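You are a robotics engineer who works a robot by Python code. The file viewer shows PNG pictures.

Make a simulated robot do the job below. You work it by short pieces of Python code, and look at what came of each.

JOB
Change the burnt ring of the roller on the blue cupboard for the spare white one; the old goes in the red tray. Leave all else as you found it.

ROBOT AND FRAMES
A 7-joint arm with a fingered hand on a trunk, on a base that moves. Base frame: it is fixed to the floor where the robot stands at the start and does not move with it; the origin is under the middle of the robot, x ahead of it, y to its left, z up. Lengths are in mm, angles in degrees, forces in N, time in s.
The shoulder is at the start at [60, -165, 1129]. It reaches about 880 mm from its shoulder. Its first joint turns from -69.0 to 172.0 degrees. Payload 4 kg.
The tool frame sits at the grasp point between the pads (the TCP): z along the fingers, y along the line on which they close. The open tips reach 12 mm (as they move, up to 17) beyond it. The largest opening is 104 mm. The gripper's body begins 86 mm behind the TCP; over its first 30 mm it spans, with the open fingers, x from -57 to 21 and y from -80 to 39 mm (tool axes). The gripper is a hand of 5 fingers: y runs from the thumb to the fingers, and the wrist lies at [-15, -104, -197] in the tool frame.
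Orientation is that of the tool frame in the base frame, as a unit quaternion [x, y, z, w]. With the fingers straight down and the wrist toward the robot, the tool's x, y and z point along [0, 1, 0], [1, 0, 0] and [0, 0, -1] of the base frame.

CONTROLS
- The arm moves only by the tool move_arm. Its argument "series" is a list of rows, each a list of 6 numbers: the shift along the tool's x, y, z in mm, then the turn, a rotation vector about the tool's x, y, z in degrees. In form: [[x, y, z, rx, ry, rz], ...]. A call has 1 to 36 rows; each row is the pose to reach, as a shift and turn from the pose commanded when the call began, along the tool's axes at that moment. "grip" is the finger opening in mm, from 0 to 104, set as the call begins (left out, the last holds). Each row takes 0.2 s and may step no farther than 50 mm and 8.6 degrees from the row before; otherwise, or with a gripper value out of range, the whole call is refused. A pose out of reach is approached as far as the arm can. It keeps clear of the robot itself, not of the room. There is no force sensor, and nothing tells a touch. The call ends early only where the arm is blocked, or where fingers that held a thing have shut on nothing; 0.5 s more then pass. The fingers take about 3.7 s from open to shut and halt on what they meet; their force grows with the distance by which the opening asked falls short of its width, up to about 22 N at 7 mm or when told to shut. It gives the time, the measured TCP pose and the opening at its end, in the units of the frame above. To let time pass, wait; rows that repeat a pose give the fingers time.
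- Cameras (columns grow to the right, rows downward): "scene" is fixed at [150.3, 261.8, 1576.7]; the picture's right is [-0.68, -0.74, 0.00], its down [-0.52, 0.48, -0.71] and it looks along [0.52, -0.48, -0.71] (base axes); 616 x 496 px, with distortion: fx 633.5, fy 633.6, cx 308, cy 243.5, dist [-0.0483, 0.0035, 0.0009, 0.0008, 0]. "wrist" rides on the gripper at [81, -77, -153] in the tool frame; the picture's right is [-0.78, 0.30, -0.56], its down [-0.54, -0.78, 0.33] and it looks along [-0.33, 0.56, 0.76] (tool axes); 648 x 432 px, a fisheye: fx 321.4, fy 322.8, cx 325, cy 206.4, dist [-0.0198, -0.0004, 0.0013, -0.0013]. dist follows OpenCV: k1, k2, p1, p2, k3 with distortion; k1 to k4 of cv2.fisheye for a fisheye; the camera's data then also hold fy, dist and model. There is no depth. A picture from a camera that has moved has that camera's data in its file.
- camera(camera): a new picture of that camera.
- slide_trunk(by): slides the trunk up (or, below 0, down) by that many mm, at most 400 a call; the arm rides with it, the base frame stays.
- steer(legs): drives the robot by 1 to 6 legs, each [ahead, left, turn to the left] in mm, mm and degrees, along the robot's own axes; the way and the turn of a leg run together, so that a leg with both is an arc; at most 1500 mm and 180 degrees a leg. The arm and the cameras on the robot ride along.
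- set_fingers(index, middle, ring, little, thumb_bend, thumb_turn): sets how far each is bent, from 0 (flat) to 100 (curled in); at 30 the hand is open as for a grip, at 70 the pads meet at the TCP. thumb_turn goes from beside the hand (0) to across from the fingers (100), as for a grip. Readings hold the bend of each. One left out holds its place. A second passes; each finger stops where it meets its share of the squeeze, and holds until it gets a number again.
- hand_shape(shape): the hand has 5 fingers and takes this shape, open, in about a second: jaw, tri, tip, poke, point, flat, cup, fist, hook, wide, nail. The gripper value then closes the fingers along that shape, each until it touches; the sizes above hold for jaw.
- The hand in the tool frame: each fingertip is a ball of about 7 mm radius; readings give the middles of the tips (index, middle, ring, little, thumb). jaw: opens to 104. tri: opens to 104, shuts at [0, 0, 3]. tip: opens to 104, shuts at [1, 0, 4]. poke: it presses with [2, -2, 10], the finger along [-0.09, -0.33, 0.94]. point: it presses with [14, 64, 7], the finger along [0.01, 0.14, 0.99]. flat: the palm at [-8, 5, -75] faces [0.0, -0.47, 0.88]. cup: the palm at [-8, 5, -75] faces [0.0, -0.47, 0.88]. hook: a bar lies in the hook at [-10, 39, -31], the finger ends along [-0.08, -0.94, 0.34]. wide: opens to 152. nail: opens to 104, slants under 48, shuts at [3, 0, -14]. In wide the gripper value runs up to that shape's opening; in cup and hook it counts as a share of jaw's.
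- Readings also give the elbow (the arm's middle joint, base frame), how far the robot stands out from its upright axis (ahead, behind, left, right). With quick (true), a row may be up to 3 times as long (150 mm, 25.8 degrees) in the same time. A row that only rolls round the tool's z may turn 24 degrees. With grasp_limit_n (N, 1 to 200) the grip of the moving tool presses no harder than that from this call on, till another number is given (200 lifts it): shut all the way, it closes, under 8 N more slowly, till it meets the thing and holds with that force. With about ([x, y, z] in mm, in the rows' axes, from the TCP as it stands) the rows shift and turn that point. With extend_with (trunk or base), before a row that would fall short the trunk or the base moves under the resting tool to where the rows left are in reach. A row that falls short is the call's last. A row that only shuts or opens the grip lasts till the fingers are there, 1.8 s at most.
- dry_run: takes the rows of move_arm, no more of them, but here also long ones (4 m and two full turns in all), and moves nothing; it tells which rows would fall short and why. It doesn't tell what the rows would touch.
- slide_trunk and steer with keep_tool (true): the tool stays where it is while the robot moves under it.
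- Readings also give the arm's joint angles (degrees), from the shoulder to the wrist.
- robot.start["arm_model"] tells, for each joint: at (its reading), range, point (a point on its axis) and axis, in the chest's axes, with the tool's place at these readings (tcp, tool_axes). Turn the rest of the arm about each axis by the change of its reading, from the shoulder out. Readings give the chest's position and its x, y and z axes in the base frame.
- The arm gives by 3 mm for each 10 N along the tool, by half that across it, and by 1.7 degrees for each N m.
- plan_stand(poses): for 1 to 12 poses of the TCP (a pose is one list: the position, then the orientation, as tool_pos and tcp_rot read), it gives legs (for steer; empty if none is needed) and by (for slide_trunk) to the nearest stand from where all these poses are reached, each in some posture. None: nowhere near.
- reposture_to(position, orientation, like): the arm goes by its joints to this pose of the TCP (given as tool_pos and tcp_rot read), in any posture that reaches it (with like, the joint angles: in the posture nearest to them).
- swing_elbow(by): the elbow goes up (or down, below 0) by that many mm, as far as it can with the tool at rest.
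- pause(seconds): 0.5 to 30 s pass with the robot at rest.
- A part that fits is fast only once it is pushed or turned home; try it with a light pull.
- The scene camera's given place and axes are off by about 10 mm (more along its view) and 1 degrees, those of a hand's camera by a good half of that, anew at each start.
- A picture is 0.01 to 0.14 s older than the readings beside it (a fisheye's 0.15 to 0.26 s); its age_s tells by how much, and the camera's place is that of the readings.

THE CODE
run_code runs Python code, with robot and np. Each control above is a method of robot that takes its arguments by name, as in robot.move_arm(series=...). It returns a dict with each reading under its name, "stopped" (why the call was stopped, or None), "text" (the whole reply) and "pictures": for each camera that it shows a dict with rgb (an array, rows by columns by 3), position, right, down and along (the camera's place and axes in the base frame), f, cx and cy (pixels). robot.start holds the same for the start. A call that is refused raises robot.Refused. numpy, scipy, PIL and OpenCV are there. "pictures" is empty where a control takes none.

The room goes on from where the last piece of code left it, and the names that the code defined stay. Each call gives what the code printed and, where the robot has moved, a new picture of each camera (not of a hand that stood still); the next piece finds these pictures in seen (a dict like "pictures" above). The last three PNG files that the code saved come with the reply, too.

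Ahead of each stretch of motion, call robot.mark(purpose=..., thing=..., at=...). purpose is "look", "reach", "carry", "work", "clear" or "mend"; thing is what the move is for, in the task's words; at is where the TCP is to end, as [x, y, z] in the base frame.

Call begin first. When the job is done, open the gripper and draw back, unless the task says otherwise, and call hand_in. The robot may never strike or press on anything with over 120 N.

Request:
begin()

```text
The code runs in /workdir/runs/start0.
clock: 0.0
tool_pos: [501.5, -143.8, 1096.0]
tcp_rot: [0.708, 0.706, -0.001, -0.001]
finger_gap: 103.9
shape: jaw
bend: [30.0, 30.0, 30.0, 30.0, 30.0, 97.0]
fingertips: [[5.6, 57.7, 2.7], [-10.8, 59.4, 3.9], [-28.2, 59.0, -0.2], [-43.7, 56.9, -19.1], [0.1, -59.3, 1.4]]
joint angles: [83.6, 47.1, -49.5, 118.2, 67.0, -107.5, 57.1]
elbow: [300.6, -404.6, 1116.2]
trunk travel left (down, up): [-624.0, 286.0]
robot x, y, heading: [-1.0, 1.9, -0.2]
stands out: [578.0, 240.0, 240.0, 484.0]
chest position: [2.9, -3.1, 1128.3]
chest axes: [[1.0, 0.0, -0.0024], [0.0, 1.0, 0.0027], [0.0024, -0.0027, 1.0]]
at 0 s; pictures: scene, wrist
```

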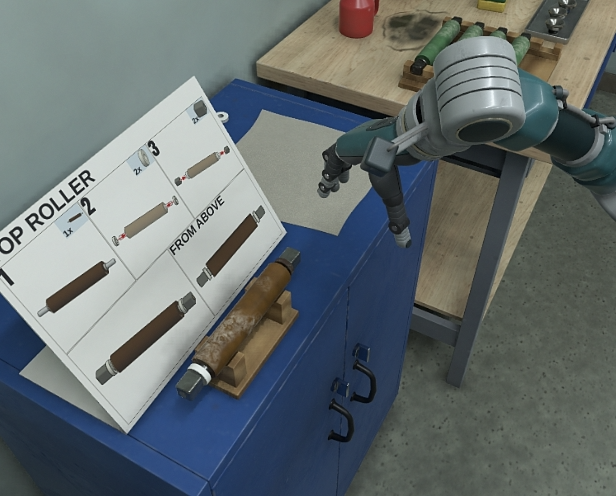

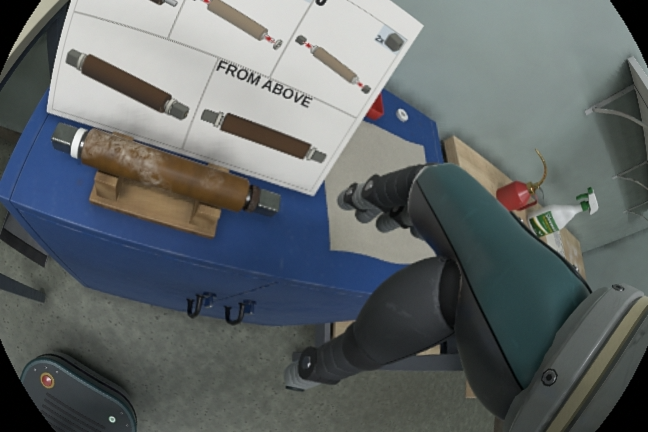

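```python
from PIL import Image
import cv2, json
s=robot.start
print({k:(v if k not in('pictures','text') else None) for k,v in s.items()})
for c,p in s['pictures'].items():
    print(c,{k:v for k,v in p.items() if k!='rgb'})
def save(rgb,name,box=None,z=2):
    im=Image.fromarray(rgb)
    if box: im=im.crop(box)
    im=im.resize((int(im.width*z),int(im.height*z)),Image.BICUBIC); im.save(name)
save(s['pictures']['scene']['rgb'],'a.png',(0,50,340,450),3)
save(s['pictures']['wrist']['rgb'],'b.png',(30,0,450,280),3)
```

```text
{'stopped': None, 'text': None, 'clock': 0.0, 'tool_pos': [501.5, -143.8, 1096.0], 'tcp_rot': [0.708, 0.706, -0.001, -0.001], 'finger_gap': 103.9, 'shape': 'jaw', 'bend': [30.0, 30.0, 30.0, 30.0, 30.0, 97.0], 'fingertips': [[5.6, 57.7, 2.7], [-10.8, 59.4, 3.9], [-28.2, 59.0, -0.2], [-43.7, 56.9, -19.1], [0.1, -59.3, 1.4]], 'joint angles': [83.6, 47.1, -49.5, 118.2, 67.0, -107.5, 57.1], 'elbow': [300.6, -404.6, 1116.2], 'trunk travel left (down, up)': [-624.0, 286.0], 'robot x, y, heading': [-1.0, 1.9, -0.2], 'stands out': [578.0, 240.0, 240.0, 484.0], 'chest position': [2.9, -3.1, 1128.3], 'chest axes': [[1.0, 0.0, -0.0024], [0.0, 1.0, 0.0027], [0.0024, -0.0027, 1.0]], 'pictures': None, 'arm_model': {'at': [83.56, 47.11, -49.48, 118.17, 67.01, -107.47, 57.13], 'range': [[-66.0, 170.0], [-23.0, 147.0], [-147.0, 147.0], [2.0, 144.0], [-164.0, 164.0], [-115.0, 115.0], [-172.0, 172.0]], 'point': [[57.2, -92.0, 0.3], [57.2, -162.0, 0.5], [126.2, -236.7, -6.9], [299.7, -400.8, -12.5], [341.3, -326.5, 47.8], [391.6, -151.7, 167.2], [424.9, -151.9, 123.4]], 'axis': [[0.0, -1.0, 0.0027], [-0.1097, -0.0027, -0.994], [0.6764, -0.7329, -0.0727], [-0.3898, -0.44, 0.809], [0.2315, 0.8034, 0.5485], [0.6683, -0.5411, 0.5105], [0.6048, -0.0043, -0.7964]], 'slides':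 [False, False, False, False, False, False, False], 'tcp': [496.8, -137.7, -29.7], 'tool_axes': [[0.001, 1.0, -0.0046], [1.0, -0.001, 0.0038], [0.0038, -0.0046, -1.0]]}}
scene {'position': array([ 150.3,  261.8, 1576.7]), 'right': array([-0.6765, -0.7364,  0.    ]), 'down': array([-0.5201,  0.4778, -0.708 ]), 'along': array([ 0.5214, -0.479 , -0.7062]), 'f': 633.5, 'cx': 308.0, 'cy': 243.5, 'fy': 633.6, 'dist': array([-0.0483,  0.0035,  0.0009,  0.0008,  0.    ]), 'model': 'radial', 'age_s': 0.031}
wrist {'position': array([ 426.1,  -62.3, 1248.2]), 'right': array([ 0.2958, -0.7768,  0.556 ]), 'down': array([-0.7774, -0.534 , -0.3324]), 'along': array([ 0.5552, -0.334 , -0.7617]), 'f': 321.4, 'cx': 325.0, 'cy': 206.4, 'fy': 322.8, 'dist': array([-0.0198, -0.0004,  0.0013, -0.0013]), 'model': 'fisheye', 'age_s': 0.258}
at 0 s; pictures: a.png, b.png
```

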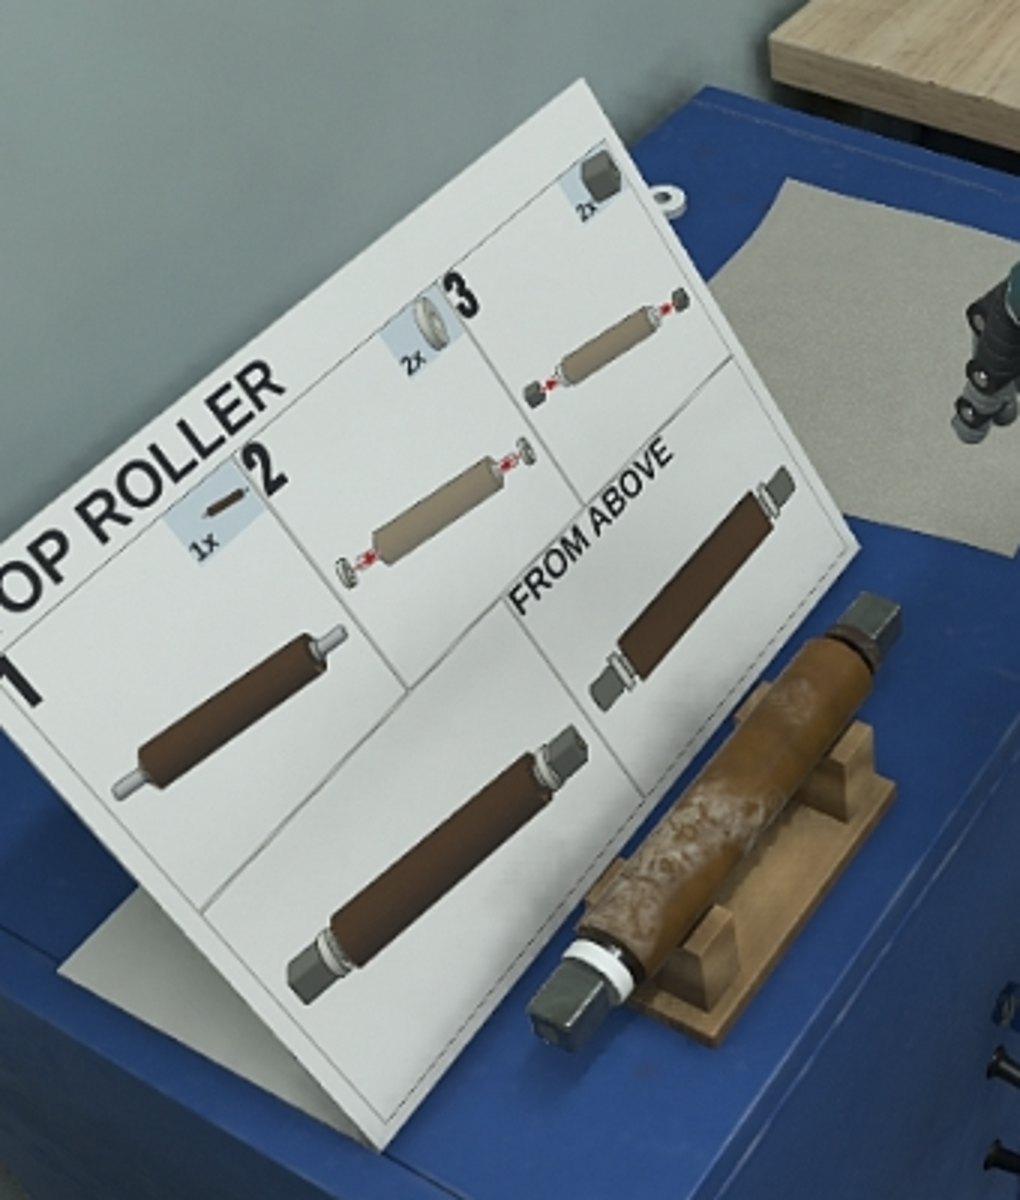

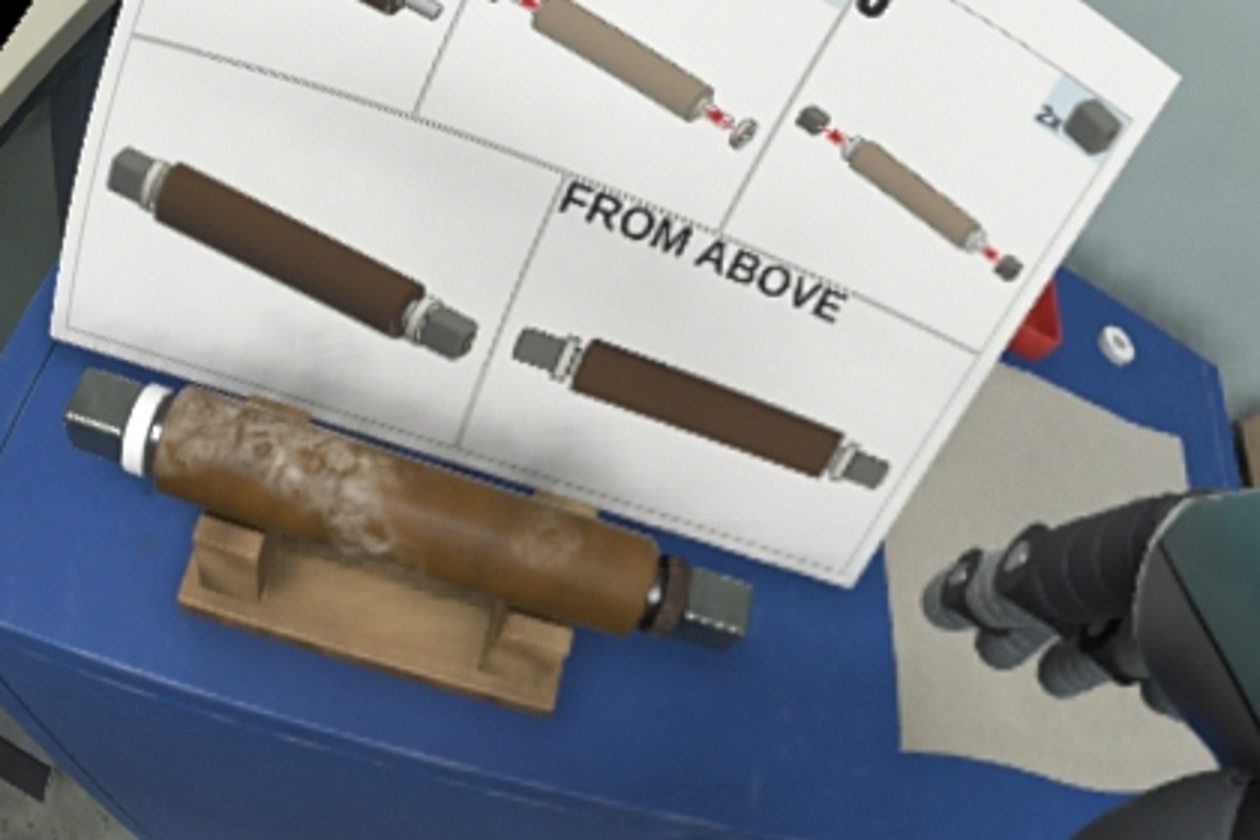

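```python
from scipy.spatial.transform import Rotation as Rot
def Rc(p): return np.array([p['right'],p['down'],p['along']]).T
def K(p): return np.array([[p['f'],0,p['cx']],[0,p['fy'],p['cy']],[0,0,1.]])
def ray(p,uv):
    a=np.array(uv,float).reshape(1,1,2)
    if p['model']=='fisheye': n=cv2.fisheye.undistortPoints(a,K(p),np.array(p['dist'],float))
    else: n=cv2.undistortPoints(a,K(p),np.array(p['dist'],float))
    d=Rc(p)@np.array([n[0,0,0],n[0,0,1],1]); return np.array(p['position'],float),d/np.linalg.norm(d)
def proj(p,X):
    X=np.atleast_2d(np.array(X,float)); Y=(X-p['position'])@np.linalg.inv(Rc(p)).T
    if p['model']=='fisheye': u,_=cv2.fisheye.projectPoints(Y.reshape(-1,1,3),np.zeros(3),np.zeros(3),K(p),np.array(p['dist'],float))
    else: u,_=cv2.projectPoints(Y.reshape(-1,1,3),np.zeros(3),np.zeros(3),K(p),np.array(p['dist'],float))
    return u.reshape(-1,2)
def tri(obs):
    A=np.zeros((3,3));b=np.zeros(3);rs=[ray(p,uv) for p,uv in obs]
    for o,d in rs:
        M=np.eye(3)-np.outer(d,d);A+=M;b+=M@o
    X=np.linalg.solve(A,b)
    return X,[round(float(np.linalg.norm(np.cross(X-o,d))),1) for o,d in rs]
def onz(p,uv,z):
    o,d=ray(p,uv); return o+d*(z-o[2])/d[2]
np.set_printoptions(precision=1,suppress=True)
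from PIL import ImageDraw
def zoom(p,name,box,z=8,pts=None,grid=10):
    rgb=p['rgb'] if isinstance(p,dict) else p
    im=Image.fromarray(rgb.astype(np.uint8)).crop(box); im=im.resize((im.width*z,im.height*z),Image.BICUBIC)
    d=ImageDraw.Draw(im)
    for x in range((box[0]+grid-1)//grid*grid,box[2],grid):
        X=(x-box[0]+.5)*z; d.line([X,0,X,8],fill='yellow'); d.text((X+2,8),str(x),fill='yellow')
        for y in range((box[1]+grid-1)//grid*grid,box[3],grid):
            Y=(y-box[1]+.5)*z; d.rectangle([X-.5,Y-.5,X+.5,Y+.5],fill='yellow')
    for y in range((box[1]+grid-1)//grid*grid,box[3],grid):
        Y=(y-box[1]+.5)*z; d.line([0,Y,8,Y],fill='yellow'); d.text((10,Y-4),str(y),fill='yellow')
    if pts is not None:
        for u,v in pts:
            X=(u-box[0]+.5)*z;Y=(v-box[1]+.5)*z; d.ellipse([X-1.5,Y-1.5,X+1.5,Y+1.5],fill='red')
    im.save(name)
S0=s['pictures']['scene'];W0=s['pictures']['wrist']
def avg(cam,n=6):
    ps=[robot.camera(camera=cam)['pictures'][cam] for i in range(n)]
    p=dict(ps[-1]); p['rgb']=np.mean([q['rgb'].astype(float) for q in ps],0).round().astype(np.uint8); return p
S0=avg('scene');W0=avg('wrist')
zoom(S0,'a.png',(240,220,330,330),10)
zoom(W0,'b.png',(190,160,340,250),8)
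zoom(S0,'c.png',(160,320,270,420),10)
```

```text
at 0 s; pictures: a.png, b.png, c.png
```

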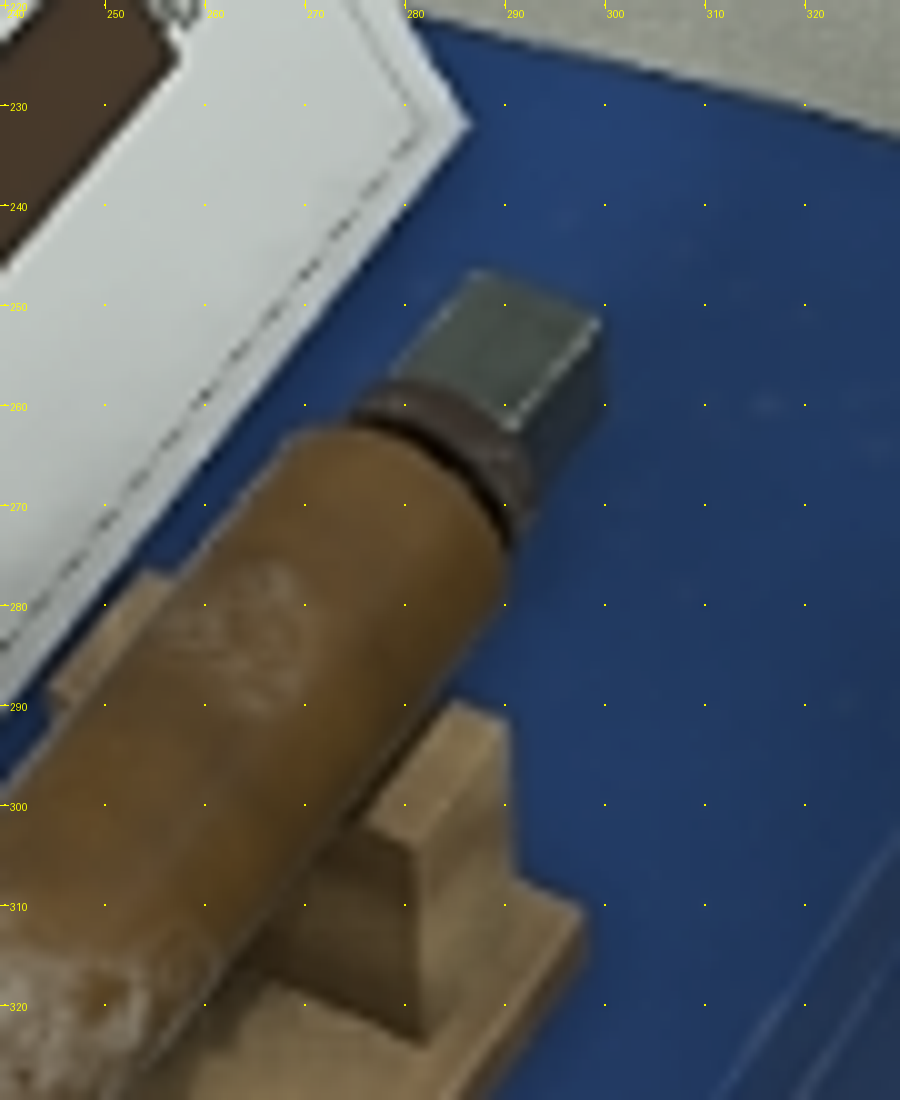

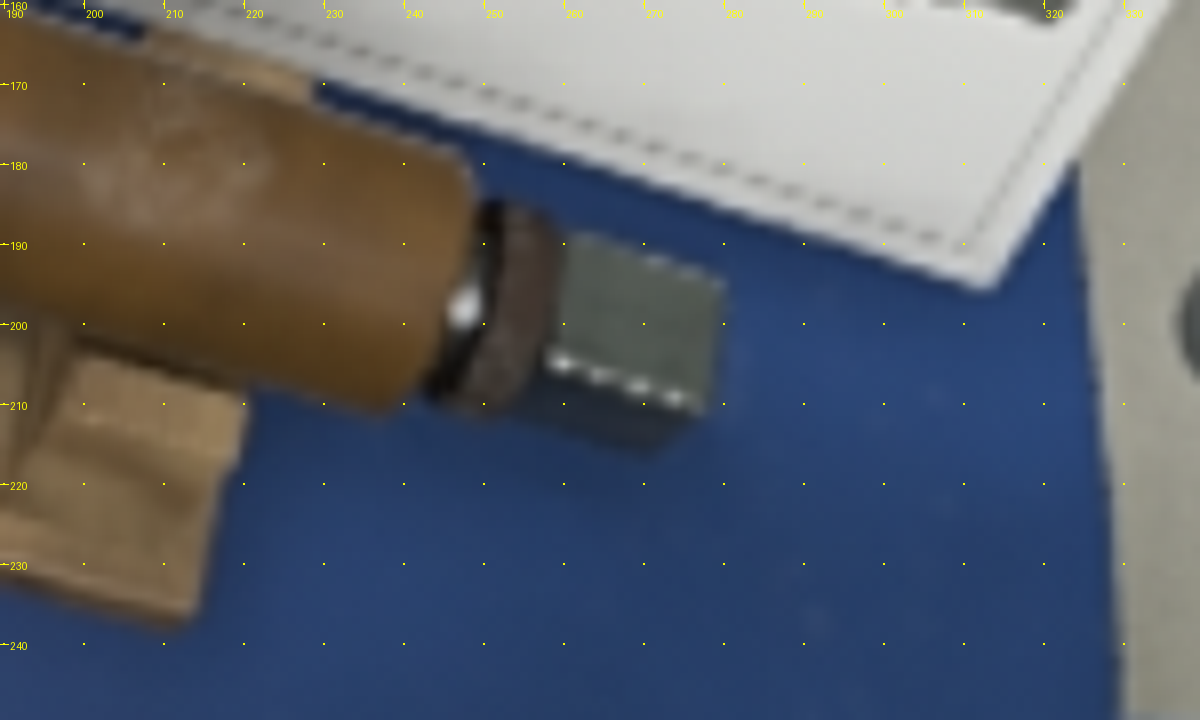

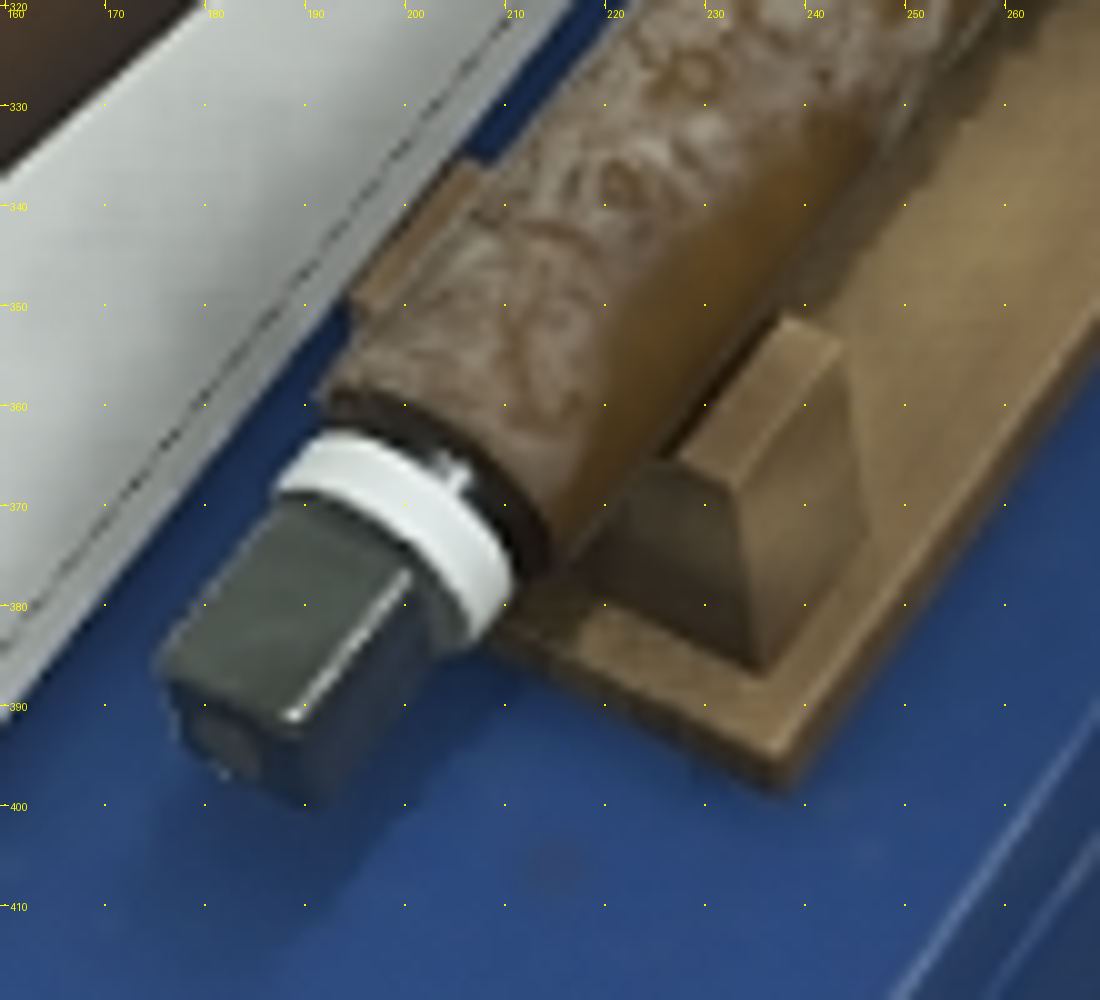

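```python
zoom(W0,'a.png',(30,100,170,230),8)
zoom(W0,'b.png',(320,60,460,200),8)
zoom(S0,'c.png',(180,60,300,160),10)
```

```text
at 0 s; pictures: a.png, b.png, c.png
```

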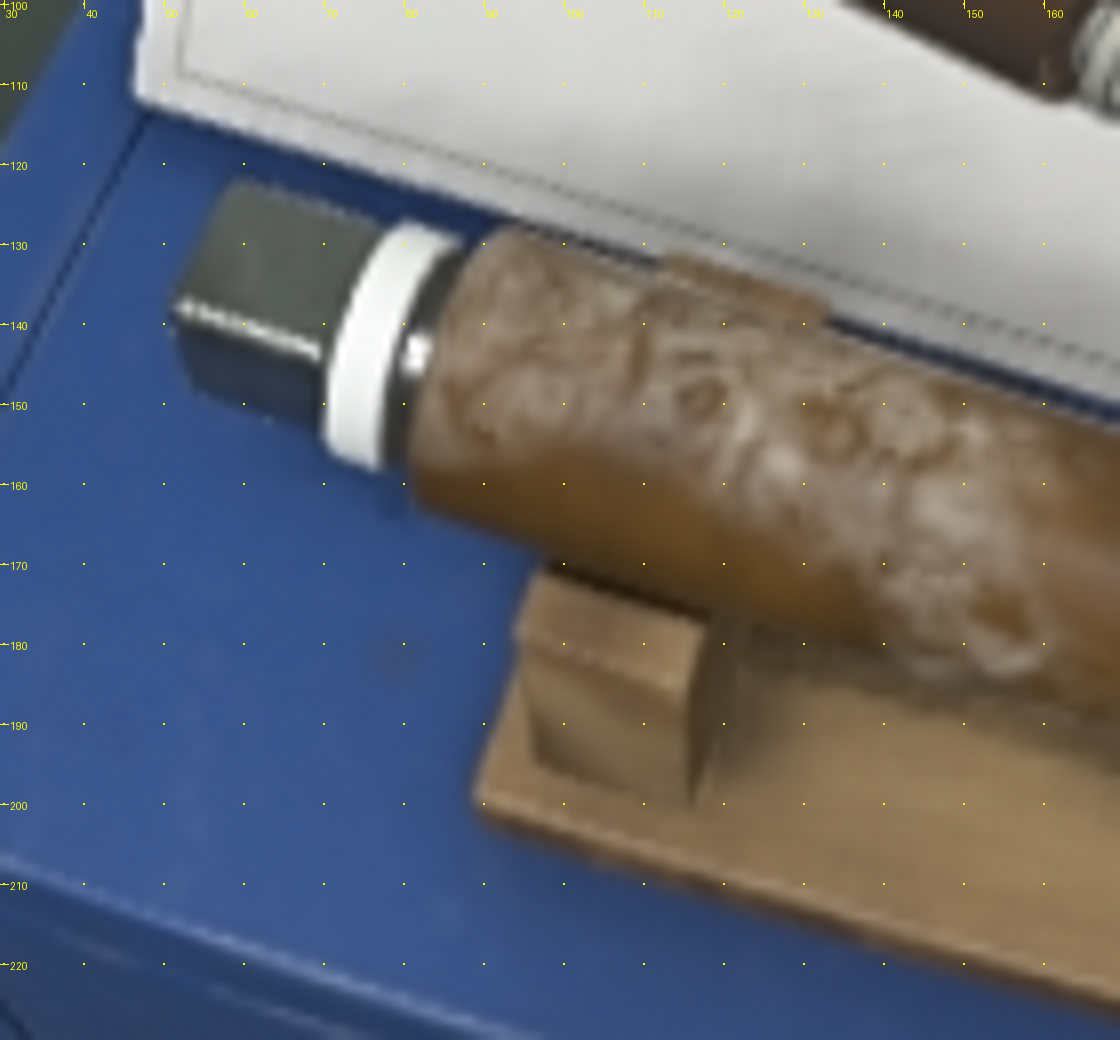

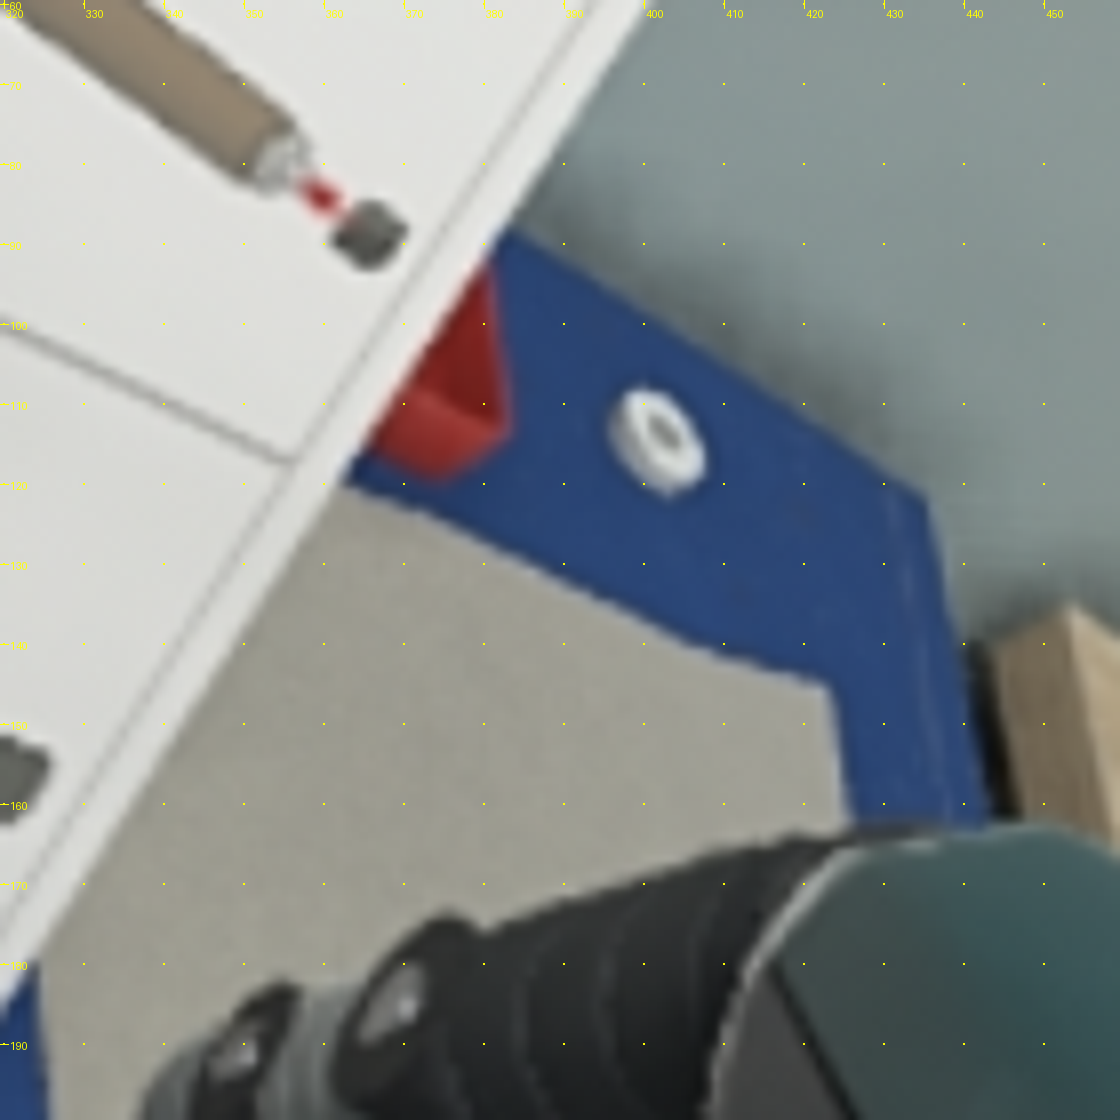

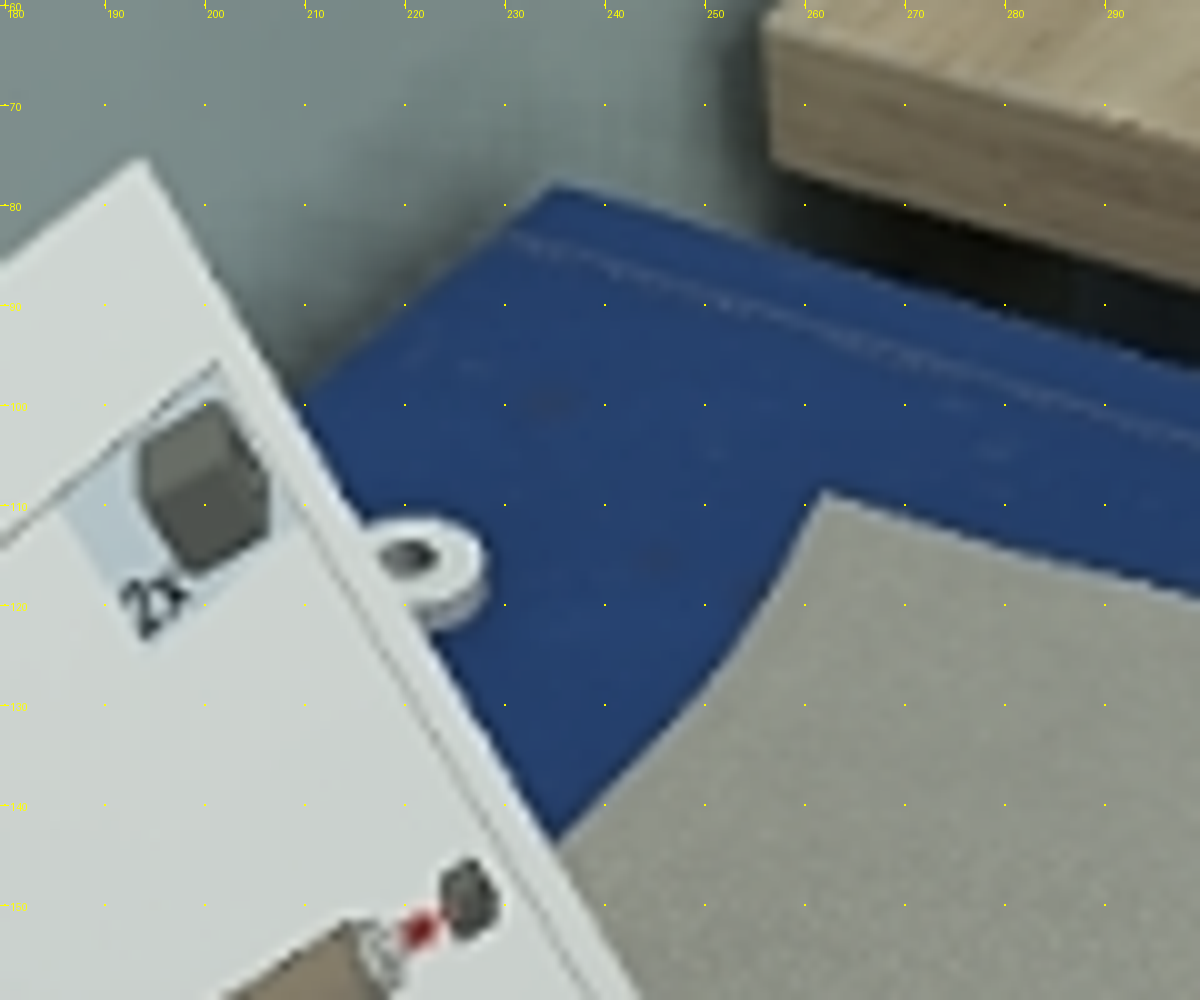

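```python
zoom(S0,'a.png',(90,80,260,260),7,grid=50)
zoom(W0,'b.png',(180,0,420,180),5,grid=50)
zoom(S0,'c.png',(290,100,450,270),7)
```

```text
at 0 s; pictures: a.png, b.png, c.png
```

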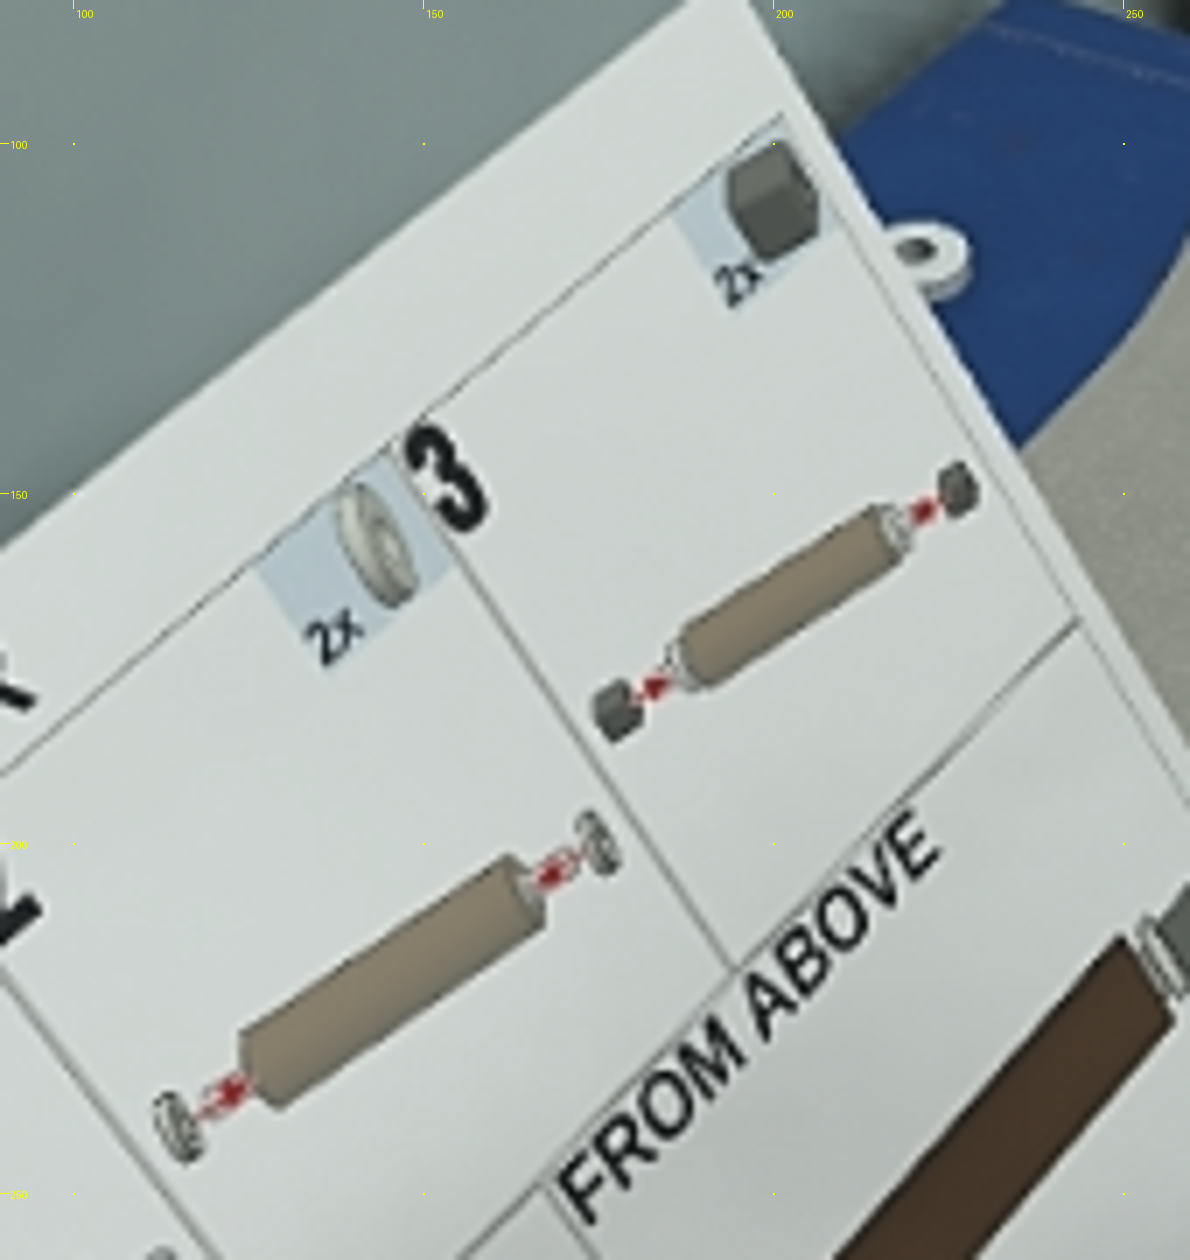

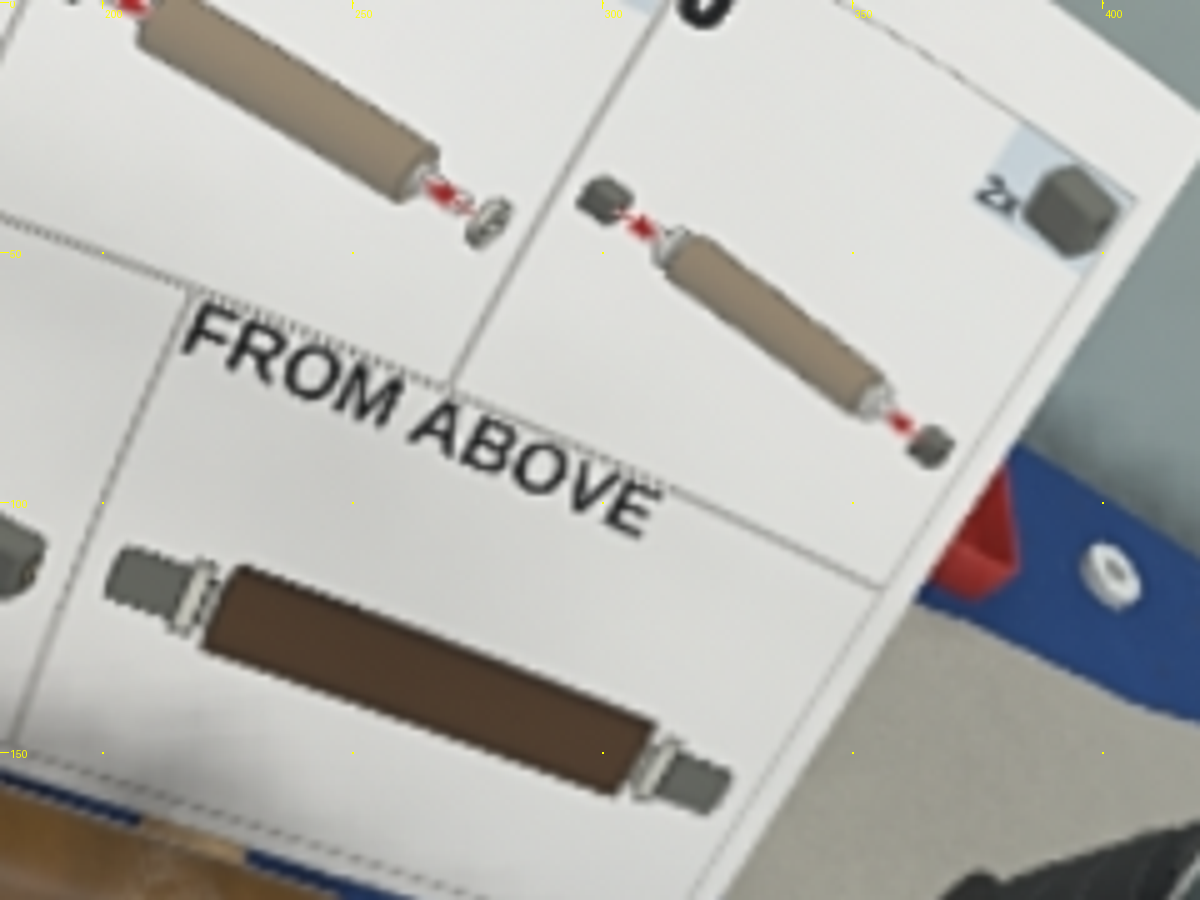

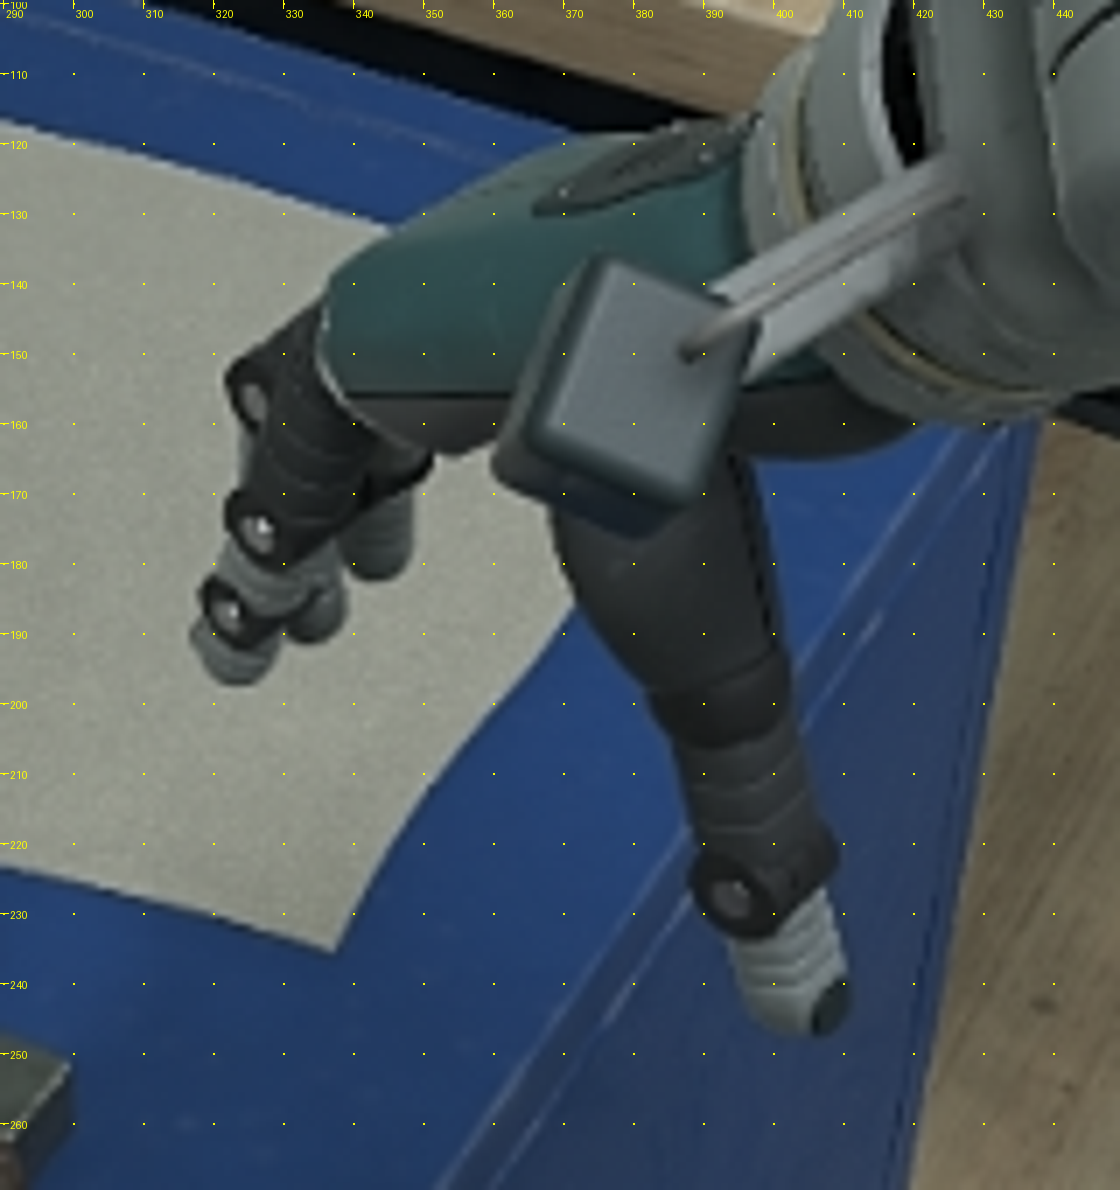

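```python
P0={ # name: scene, wrist
'cardBR':((286.7,232),(313.5,196)),
'cardBL':((127.3,433.6),(46,112)),
'cardTR':((193.6,75.2),(423.5,25.5)),
'capR_far_out':((287.2,246.3),(280.3,194.3)),
'capR_near_out':((299.7,251.3),(277.5,210.5)),
'capL_near_out':((188.6,391.5),(51.3,138)),
'capL_far_out':((175,386),(58.3,122)),
'baseR':((298,310.3),(214,236.3)),
'baseL':((237.5,395.5),(88.7,199.3)),
'blkR_out':((290.4,292),(219.3,217.3)),
'blkL_out':((233,368.3),(93.8,178.8)),
'blkL_in':((243.7,353.8),(115.3,186)),
'spare':((220.2,115.2),(402.4,113.5)),
'cupFR':((235,77.5),(435.2,121.5)),
'clothFR':((261.8,108.4),(423.3,144.8)),
'clothNL':((337.2,235.6),(330,249.7)),
'spot':((215,406.5),(79,182)),
'table':((256,61.5),(453.5,135)),
}
for k,(a,b) in P0.items(): print(k,*tri([(S0,a),(W0,b)]))
def Rq(q): return Rot.from_quat(q).as_matrix()
tips=np.array(s['fingertips'])@Rq(s['tcp_rot']).T+s['tool_pos']
print(proj(S0,tips),proj(W0,tips))
zoom(W0,'a.png',(270,160,440,400),5,proj(W0,tips))
```

```text
cardBR [ 696.3 -197.5  887.8] [3.2, 3.2]
cardBL [561.3 171.4 898.8] [0.6, 0.6]
cardTR [ 832.7 -151.6 1128. ] [2.2, 2.2]
capR_far_out [ 621.5 -134.7  955.1] [2.6, 2.6]
capR_near_out [ 599.3 -138.3  959.8] [2.6, 2.6]
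capL_near_out [520.2 101.4 962.7] [1.3, 1.3]
capL_far_out [537.5 108.5 961.7] [0.9, 0.9]
baseR [556.8 -96.9 906.7] [3.0, 3.0]
baseL [510.1  45.6 905.5] [1.5, 1.5]
blkR_out [562.4 -88.6 946.2] [2.6, 2.6]
blkL_out [519.4  40.6 948.1] [1.6, 1.6]
blkL_in [527.2  18.  947.1] [2.0, 2.0]
spare [1050.6 -329.   874. ] [0.9, 0.9]
cupFR [1169.1 -456.8  857.9] [0.2, 0.2]
clothFR [1034.8 -422.   857.6] [0.2, 0.2]
clothNL [ 627.9 -242.7  900.8] [4.0, 4.0]
spot [522.1  71.8 894.5] [1.7, 1.7]
table [1201.5 -544.   852.7] [2.3, 2.3]
[[323.3 191.4]
 [332.3 185.5]
 [343.  176.7]
 [354.1 159.6]
 [401.1 239.6]] [[343.  189.7]
 [360.3 201.5]
 [381.6 213.2]
 [414.8 218.6]
 [291.6 363.7]]
at 0 s; pictures: a.png
```

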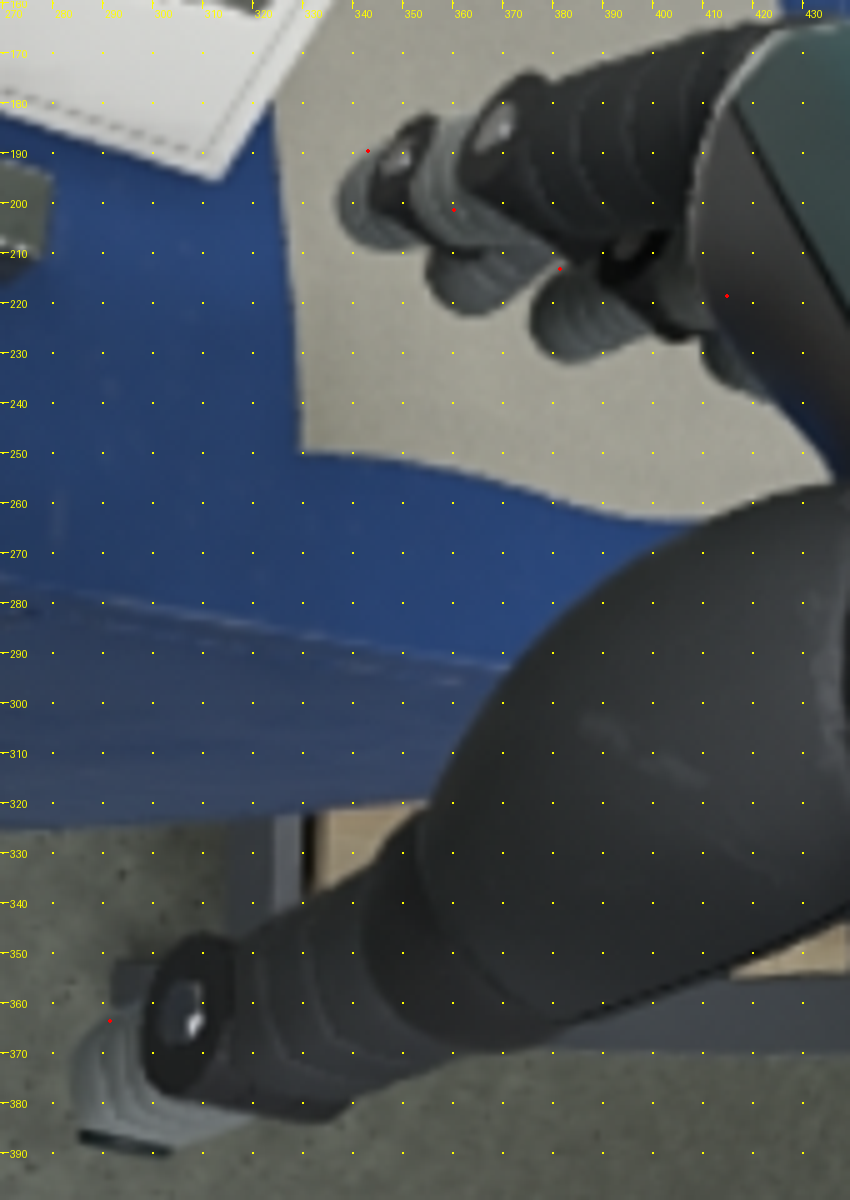

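```python
from scipy.optimize import least_squares
def orth(M):
    u,_,v=np.linalg.svd(M); return u@v
def corr(p,dl):
    R=orth(Rc(p)); q=dict(p); q['position']=np.array(p['position'])+R@dl[:3]
    R2=R@Rot.from_rotvec(np.radians(dl[3:6])).as_matrix()
    q['right'],q['down'],q['along']=R2.T; return q
views={'S0':S0,'W0':W0}
OBS=[]
for k,(a,b) in P0.items():
    if k in('cardBL','cardTR'): sg=2
    else: sg=.7
    OBS+= [(k,'S0',a,sg),(k,'W0',b,sg)]
KN=[(tips[0],'W0',(346.3,200),1),(tips[1],'W0',(364,213),1),(tips[2],'W0',(384.6,222.7),1),(tips[4],'W0',(297,374),2),
    (tips[0],'S0',(323,191),1),(tips[1],'S0',(333.2,185.5),1),(tips[2],'S0',(343,176.7),1),(tips[4],'S0',(403,240),1.5)]
TOP=['cupFR','clothFR','clothNL','spot']
def bundle(verbose=True):
    names=sorted({o[0] for o in OBS if sum(1 for q in OBS if q[0]==o[0])>1})
    X0=[tri([(views[v],uv) for k,v,uv,sg in OBS if k==n])[0] for n in names]
    x0=np.r_[np.zeros(12),900,np.ravel(X0)]
    def res(x,det=False):
        vs={n:corr(p,x[:6] if n[0]=='S' else x[6:12]) for n,p in views.items()}
        X=dict(zip(names,x[13:].reshape(-1,3)));r=[];D=[]
        for k,v,uv,sg in OBS:
            if k in X: e=proj(vs[v],X[k])[0]-uv; r+=list(e/sg); D.append((k,v,e))
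        for Y,v,uv,sg in KN: e=proj(vs[v],Y)[0]-uv; r+=list(e/sg); D.append(('kn',v,e))
        for k in TOP:
            if k in X: r.append((X[k][2]-x[12]-(1 if k.startswith('cloth') else 0))/1.0)
        r+=list(x[:12]/np.array([7,7,12,.7,.7,.7,4,4,6,.5,.5,.5]))
        return (X,D) if det else np.array(r)
    o=least_squares(res,x0,loss='soft_l1',f_scale=2,x_scale='jac')
    X,D=res(o.x,True)
    C=np.linalg.inv(o.jac.T@o.jac)
    if verbose:
        print('dS',o.x[:6].round(2).tolist(),'dW',o.x[6:12].round(2).tolist(),'top',o.x[12].round(1),'sd',np.sqrt(np.diag(C))[:13].round(2).tolist())
        for k in X: print(k,X[k])
        print([(k,v,e.round(1).tolist()) for k,v,e in D if np.abs(e).max()>1.2])
    return o.x[:6],o.x[6:12],o.x[12],X
dS,dW,ztop,X=bundle()
```

```text
dS [0.03, -4.55, 4.2, -0.3, -0.07, 0.42] dW [-3.07, -5.89, -0.91, 0.3, 0.14, -0.16] top 902.0 sd [4.3, 3.99, 8.66, 0.3, 0.33, 0.35, 1.16, 1.37, 2.01, 0.34, 0.29, 0.34, 6.19]
baseL [511.2  48.3 912.6]
baseR [557.  -91.9 913.4]
blkL_in [527.3  21.  954.9]
blkL_out [519.8  43.2 955.7]
blkR_out [561.3 -83.1 954.7]
capL_far_out [537.5 109.7 969.4]
capL_near_out [520.6 102.8 970. ]
capR_far_out [ 615.5 -126.   968.6]
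capR_near_out [ 595.2 -130.3  971.3]
cardBL [561.5 171.9 906.8]
cardBR [ 686.2 -185.3  905.7]
cardTR [ 812.6 -140.2 1139.1]
clothFR [ 975.3 -376.5  903.1]
clothNL [ 629.8 -238.1  903. ]
cupFR [1101.1 -410.1  902. ]
spare [1001.1 -297.8  910.8]
spot [523.   74.1 902. ]
table [1123.1 -484.4  901.5]
[('kn', 'W0', [-0.4, -1.3])]
at 0 s; pictures: none, as the robot has not moved
```

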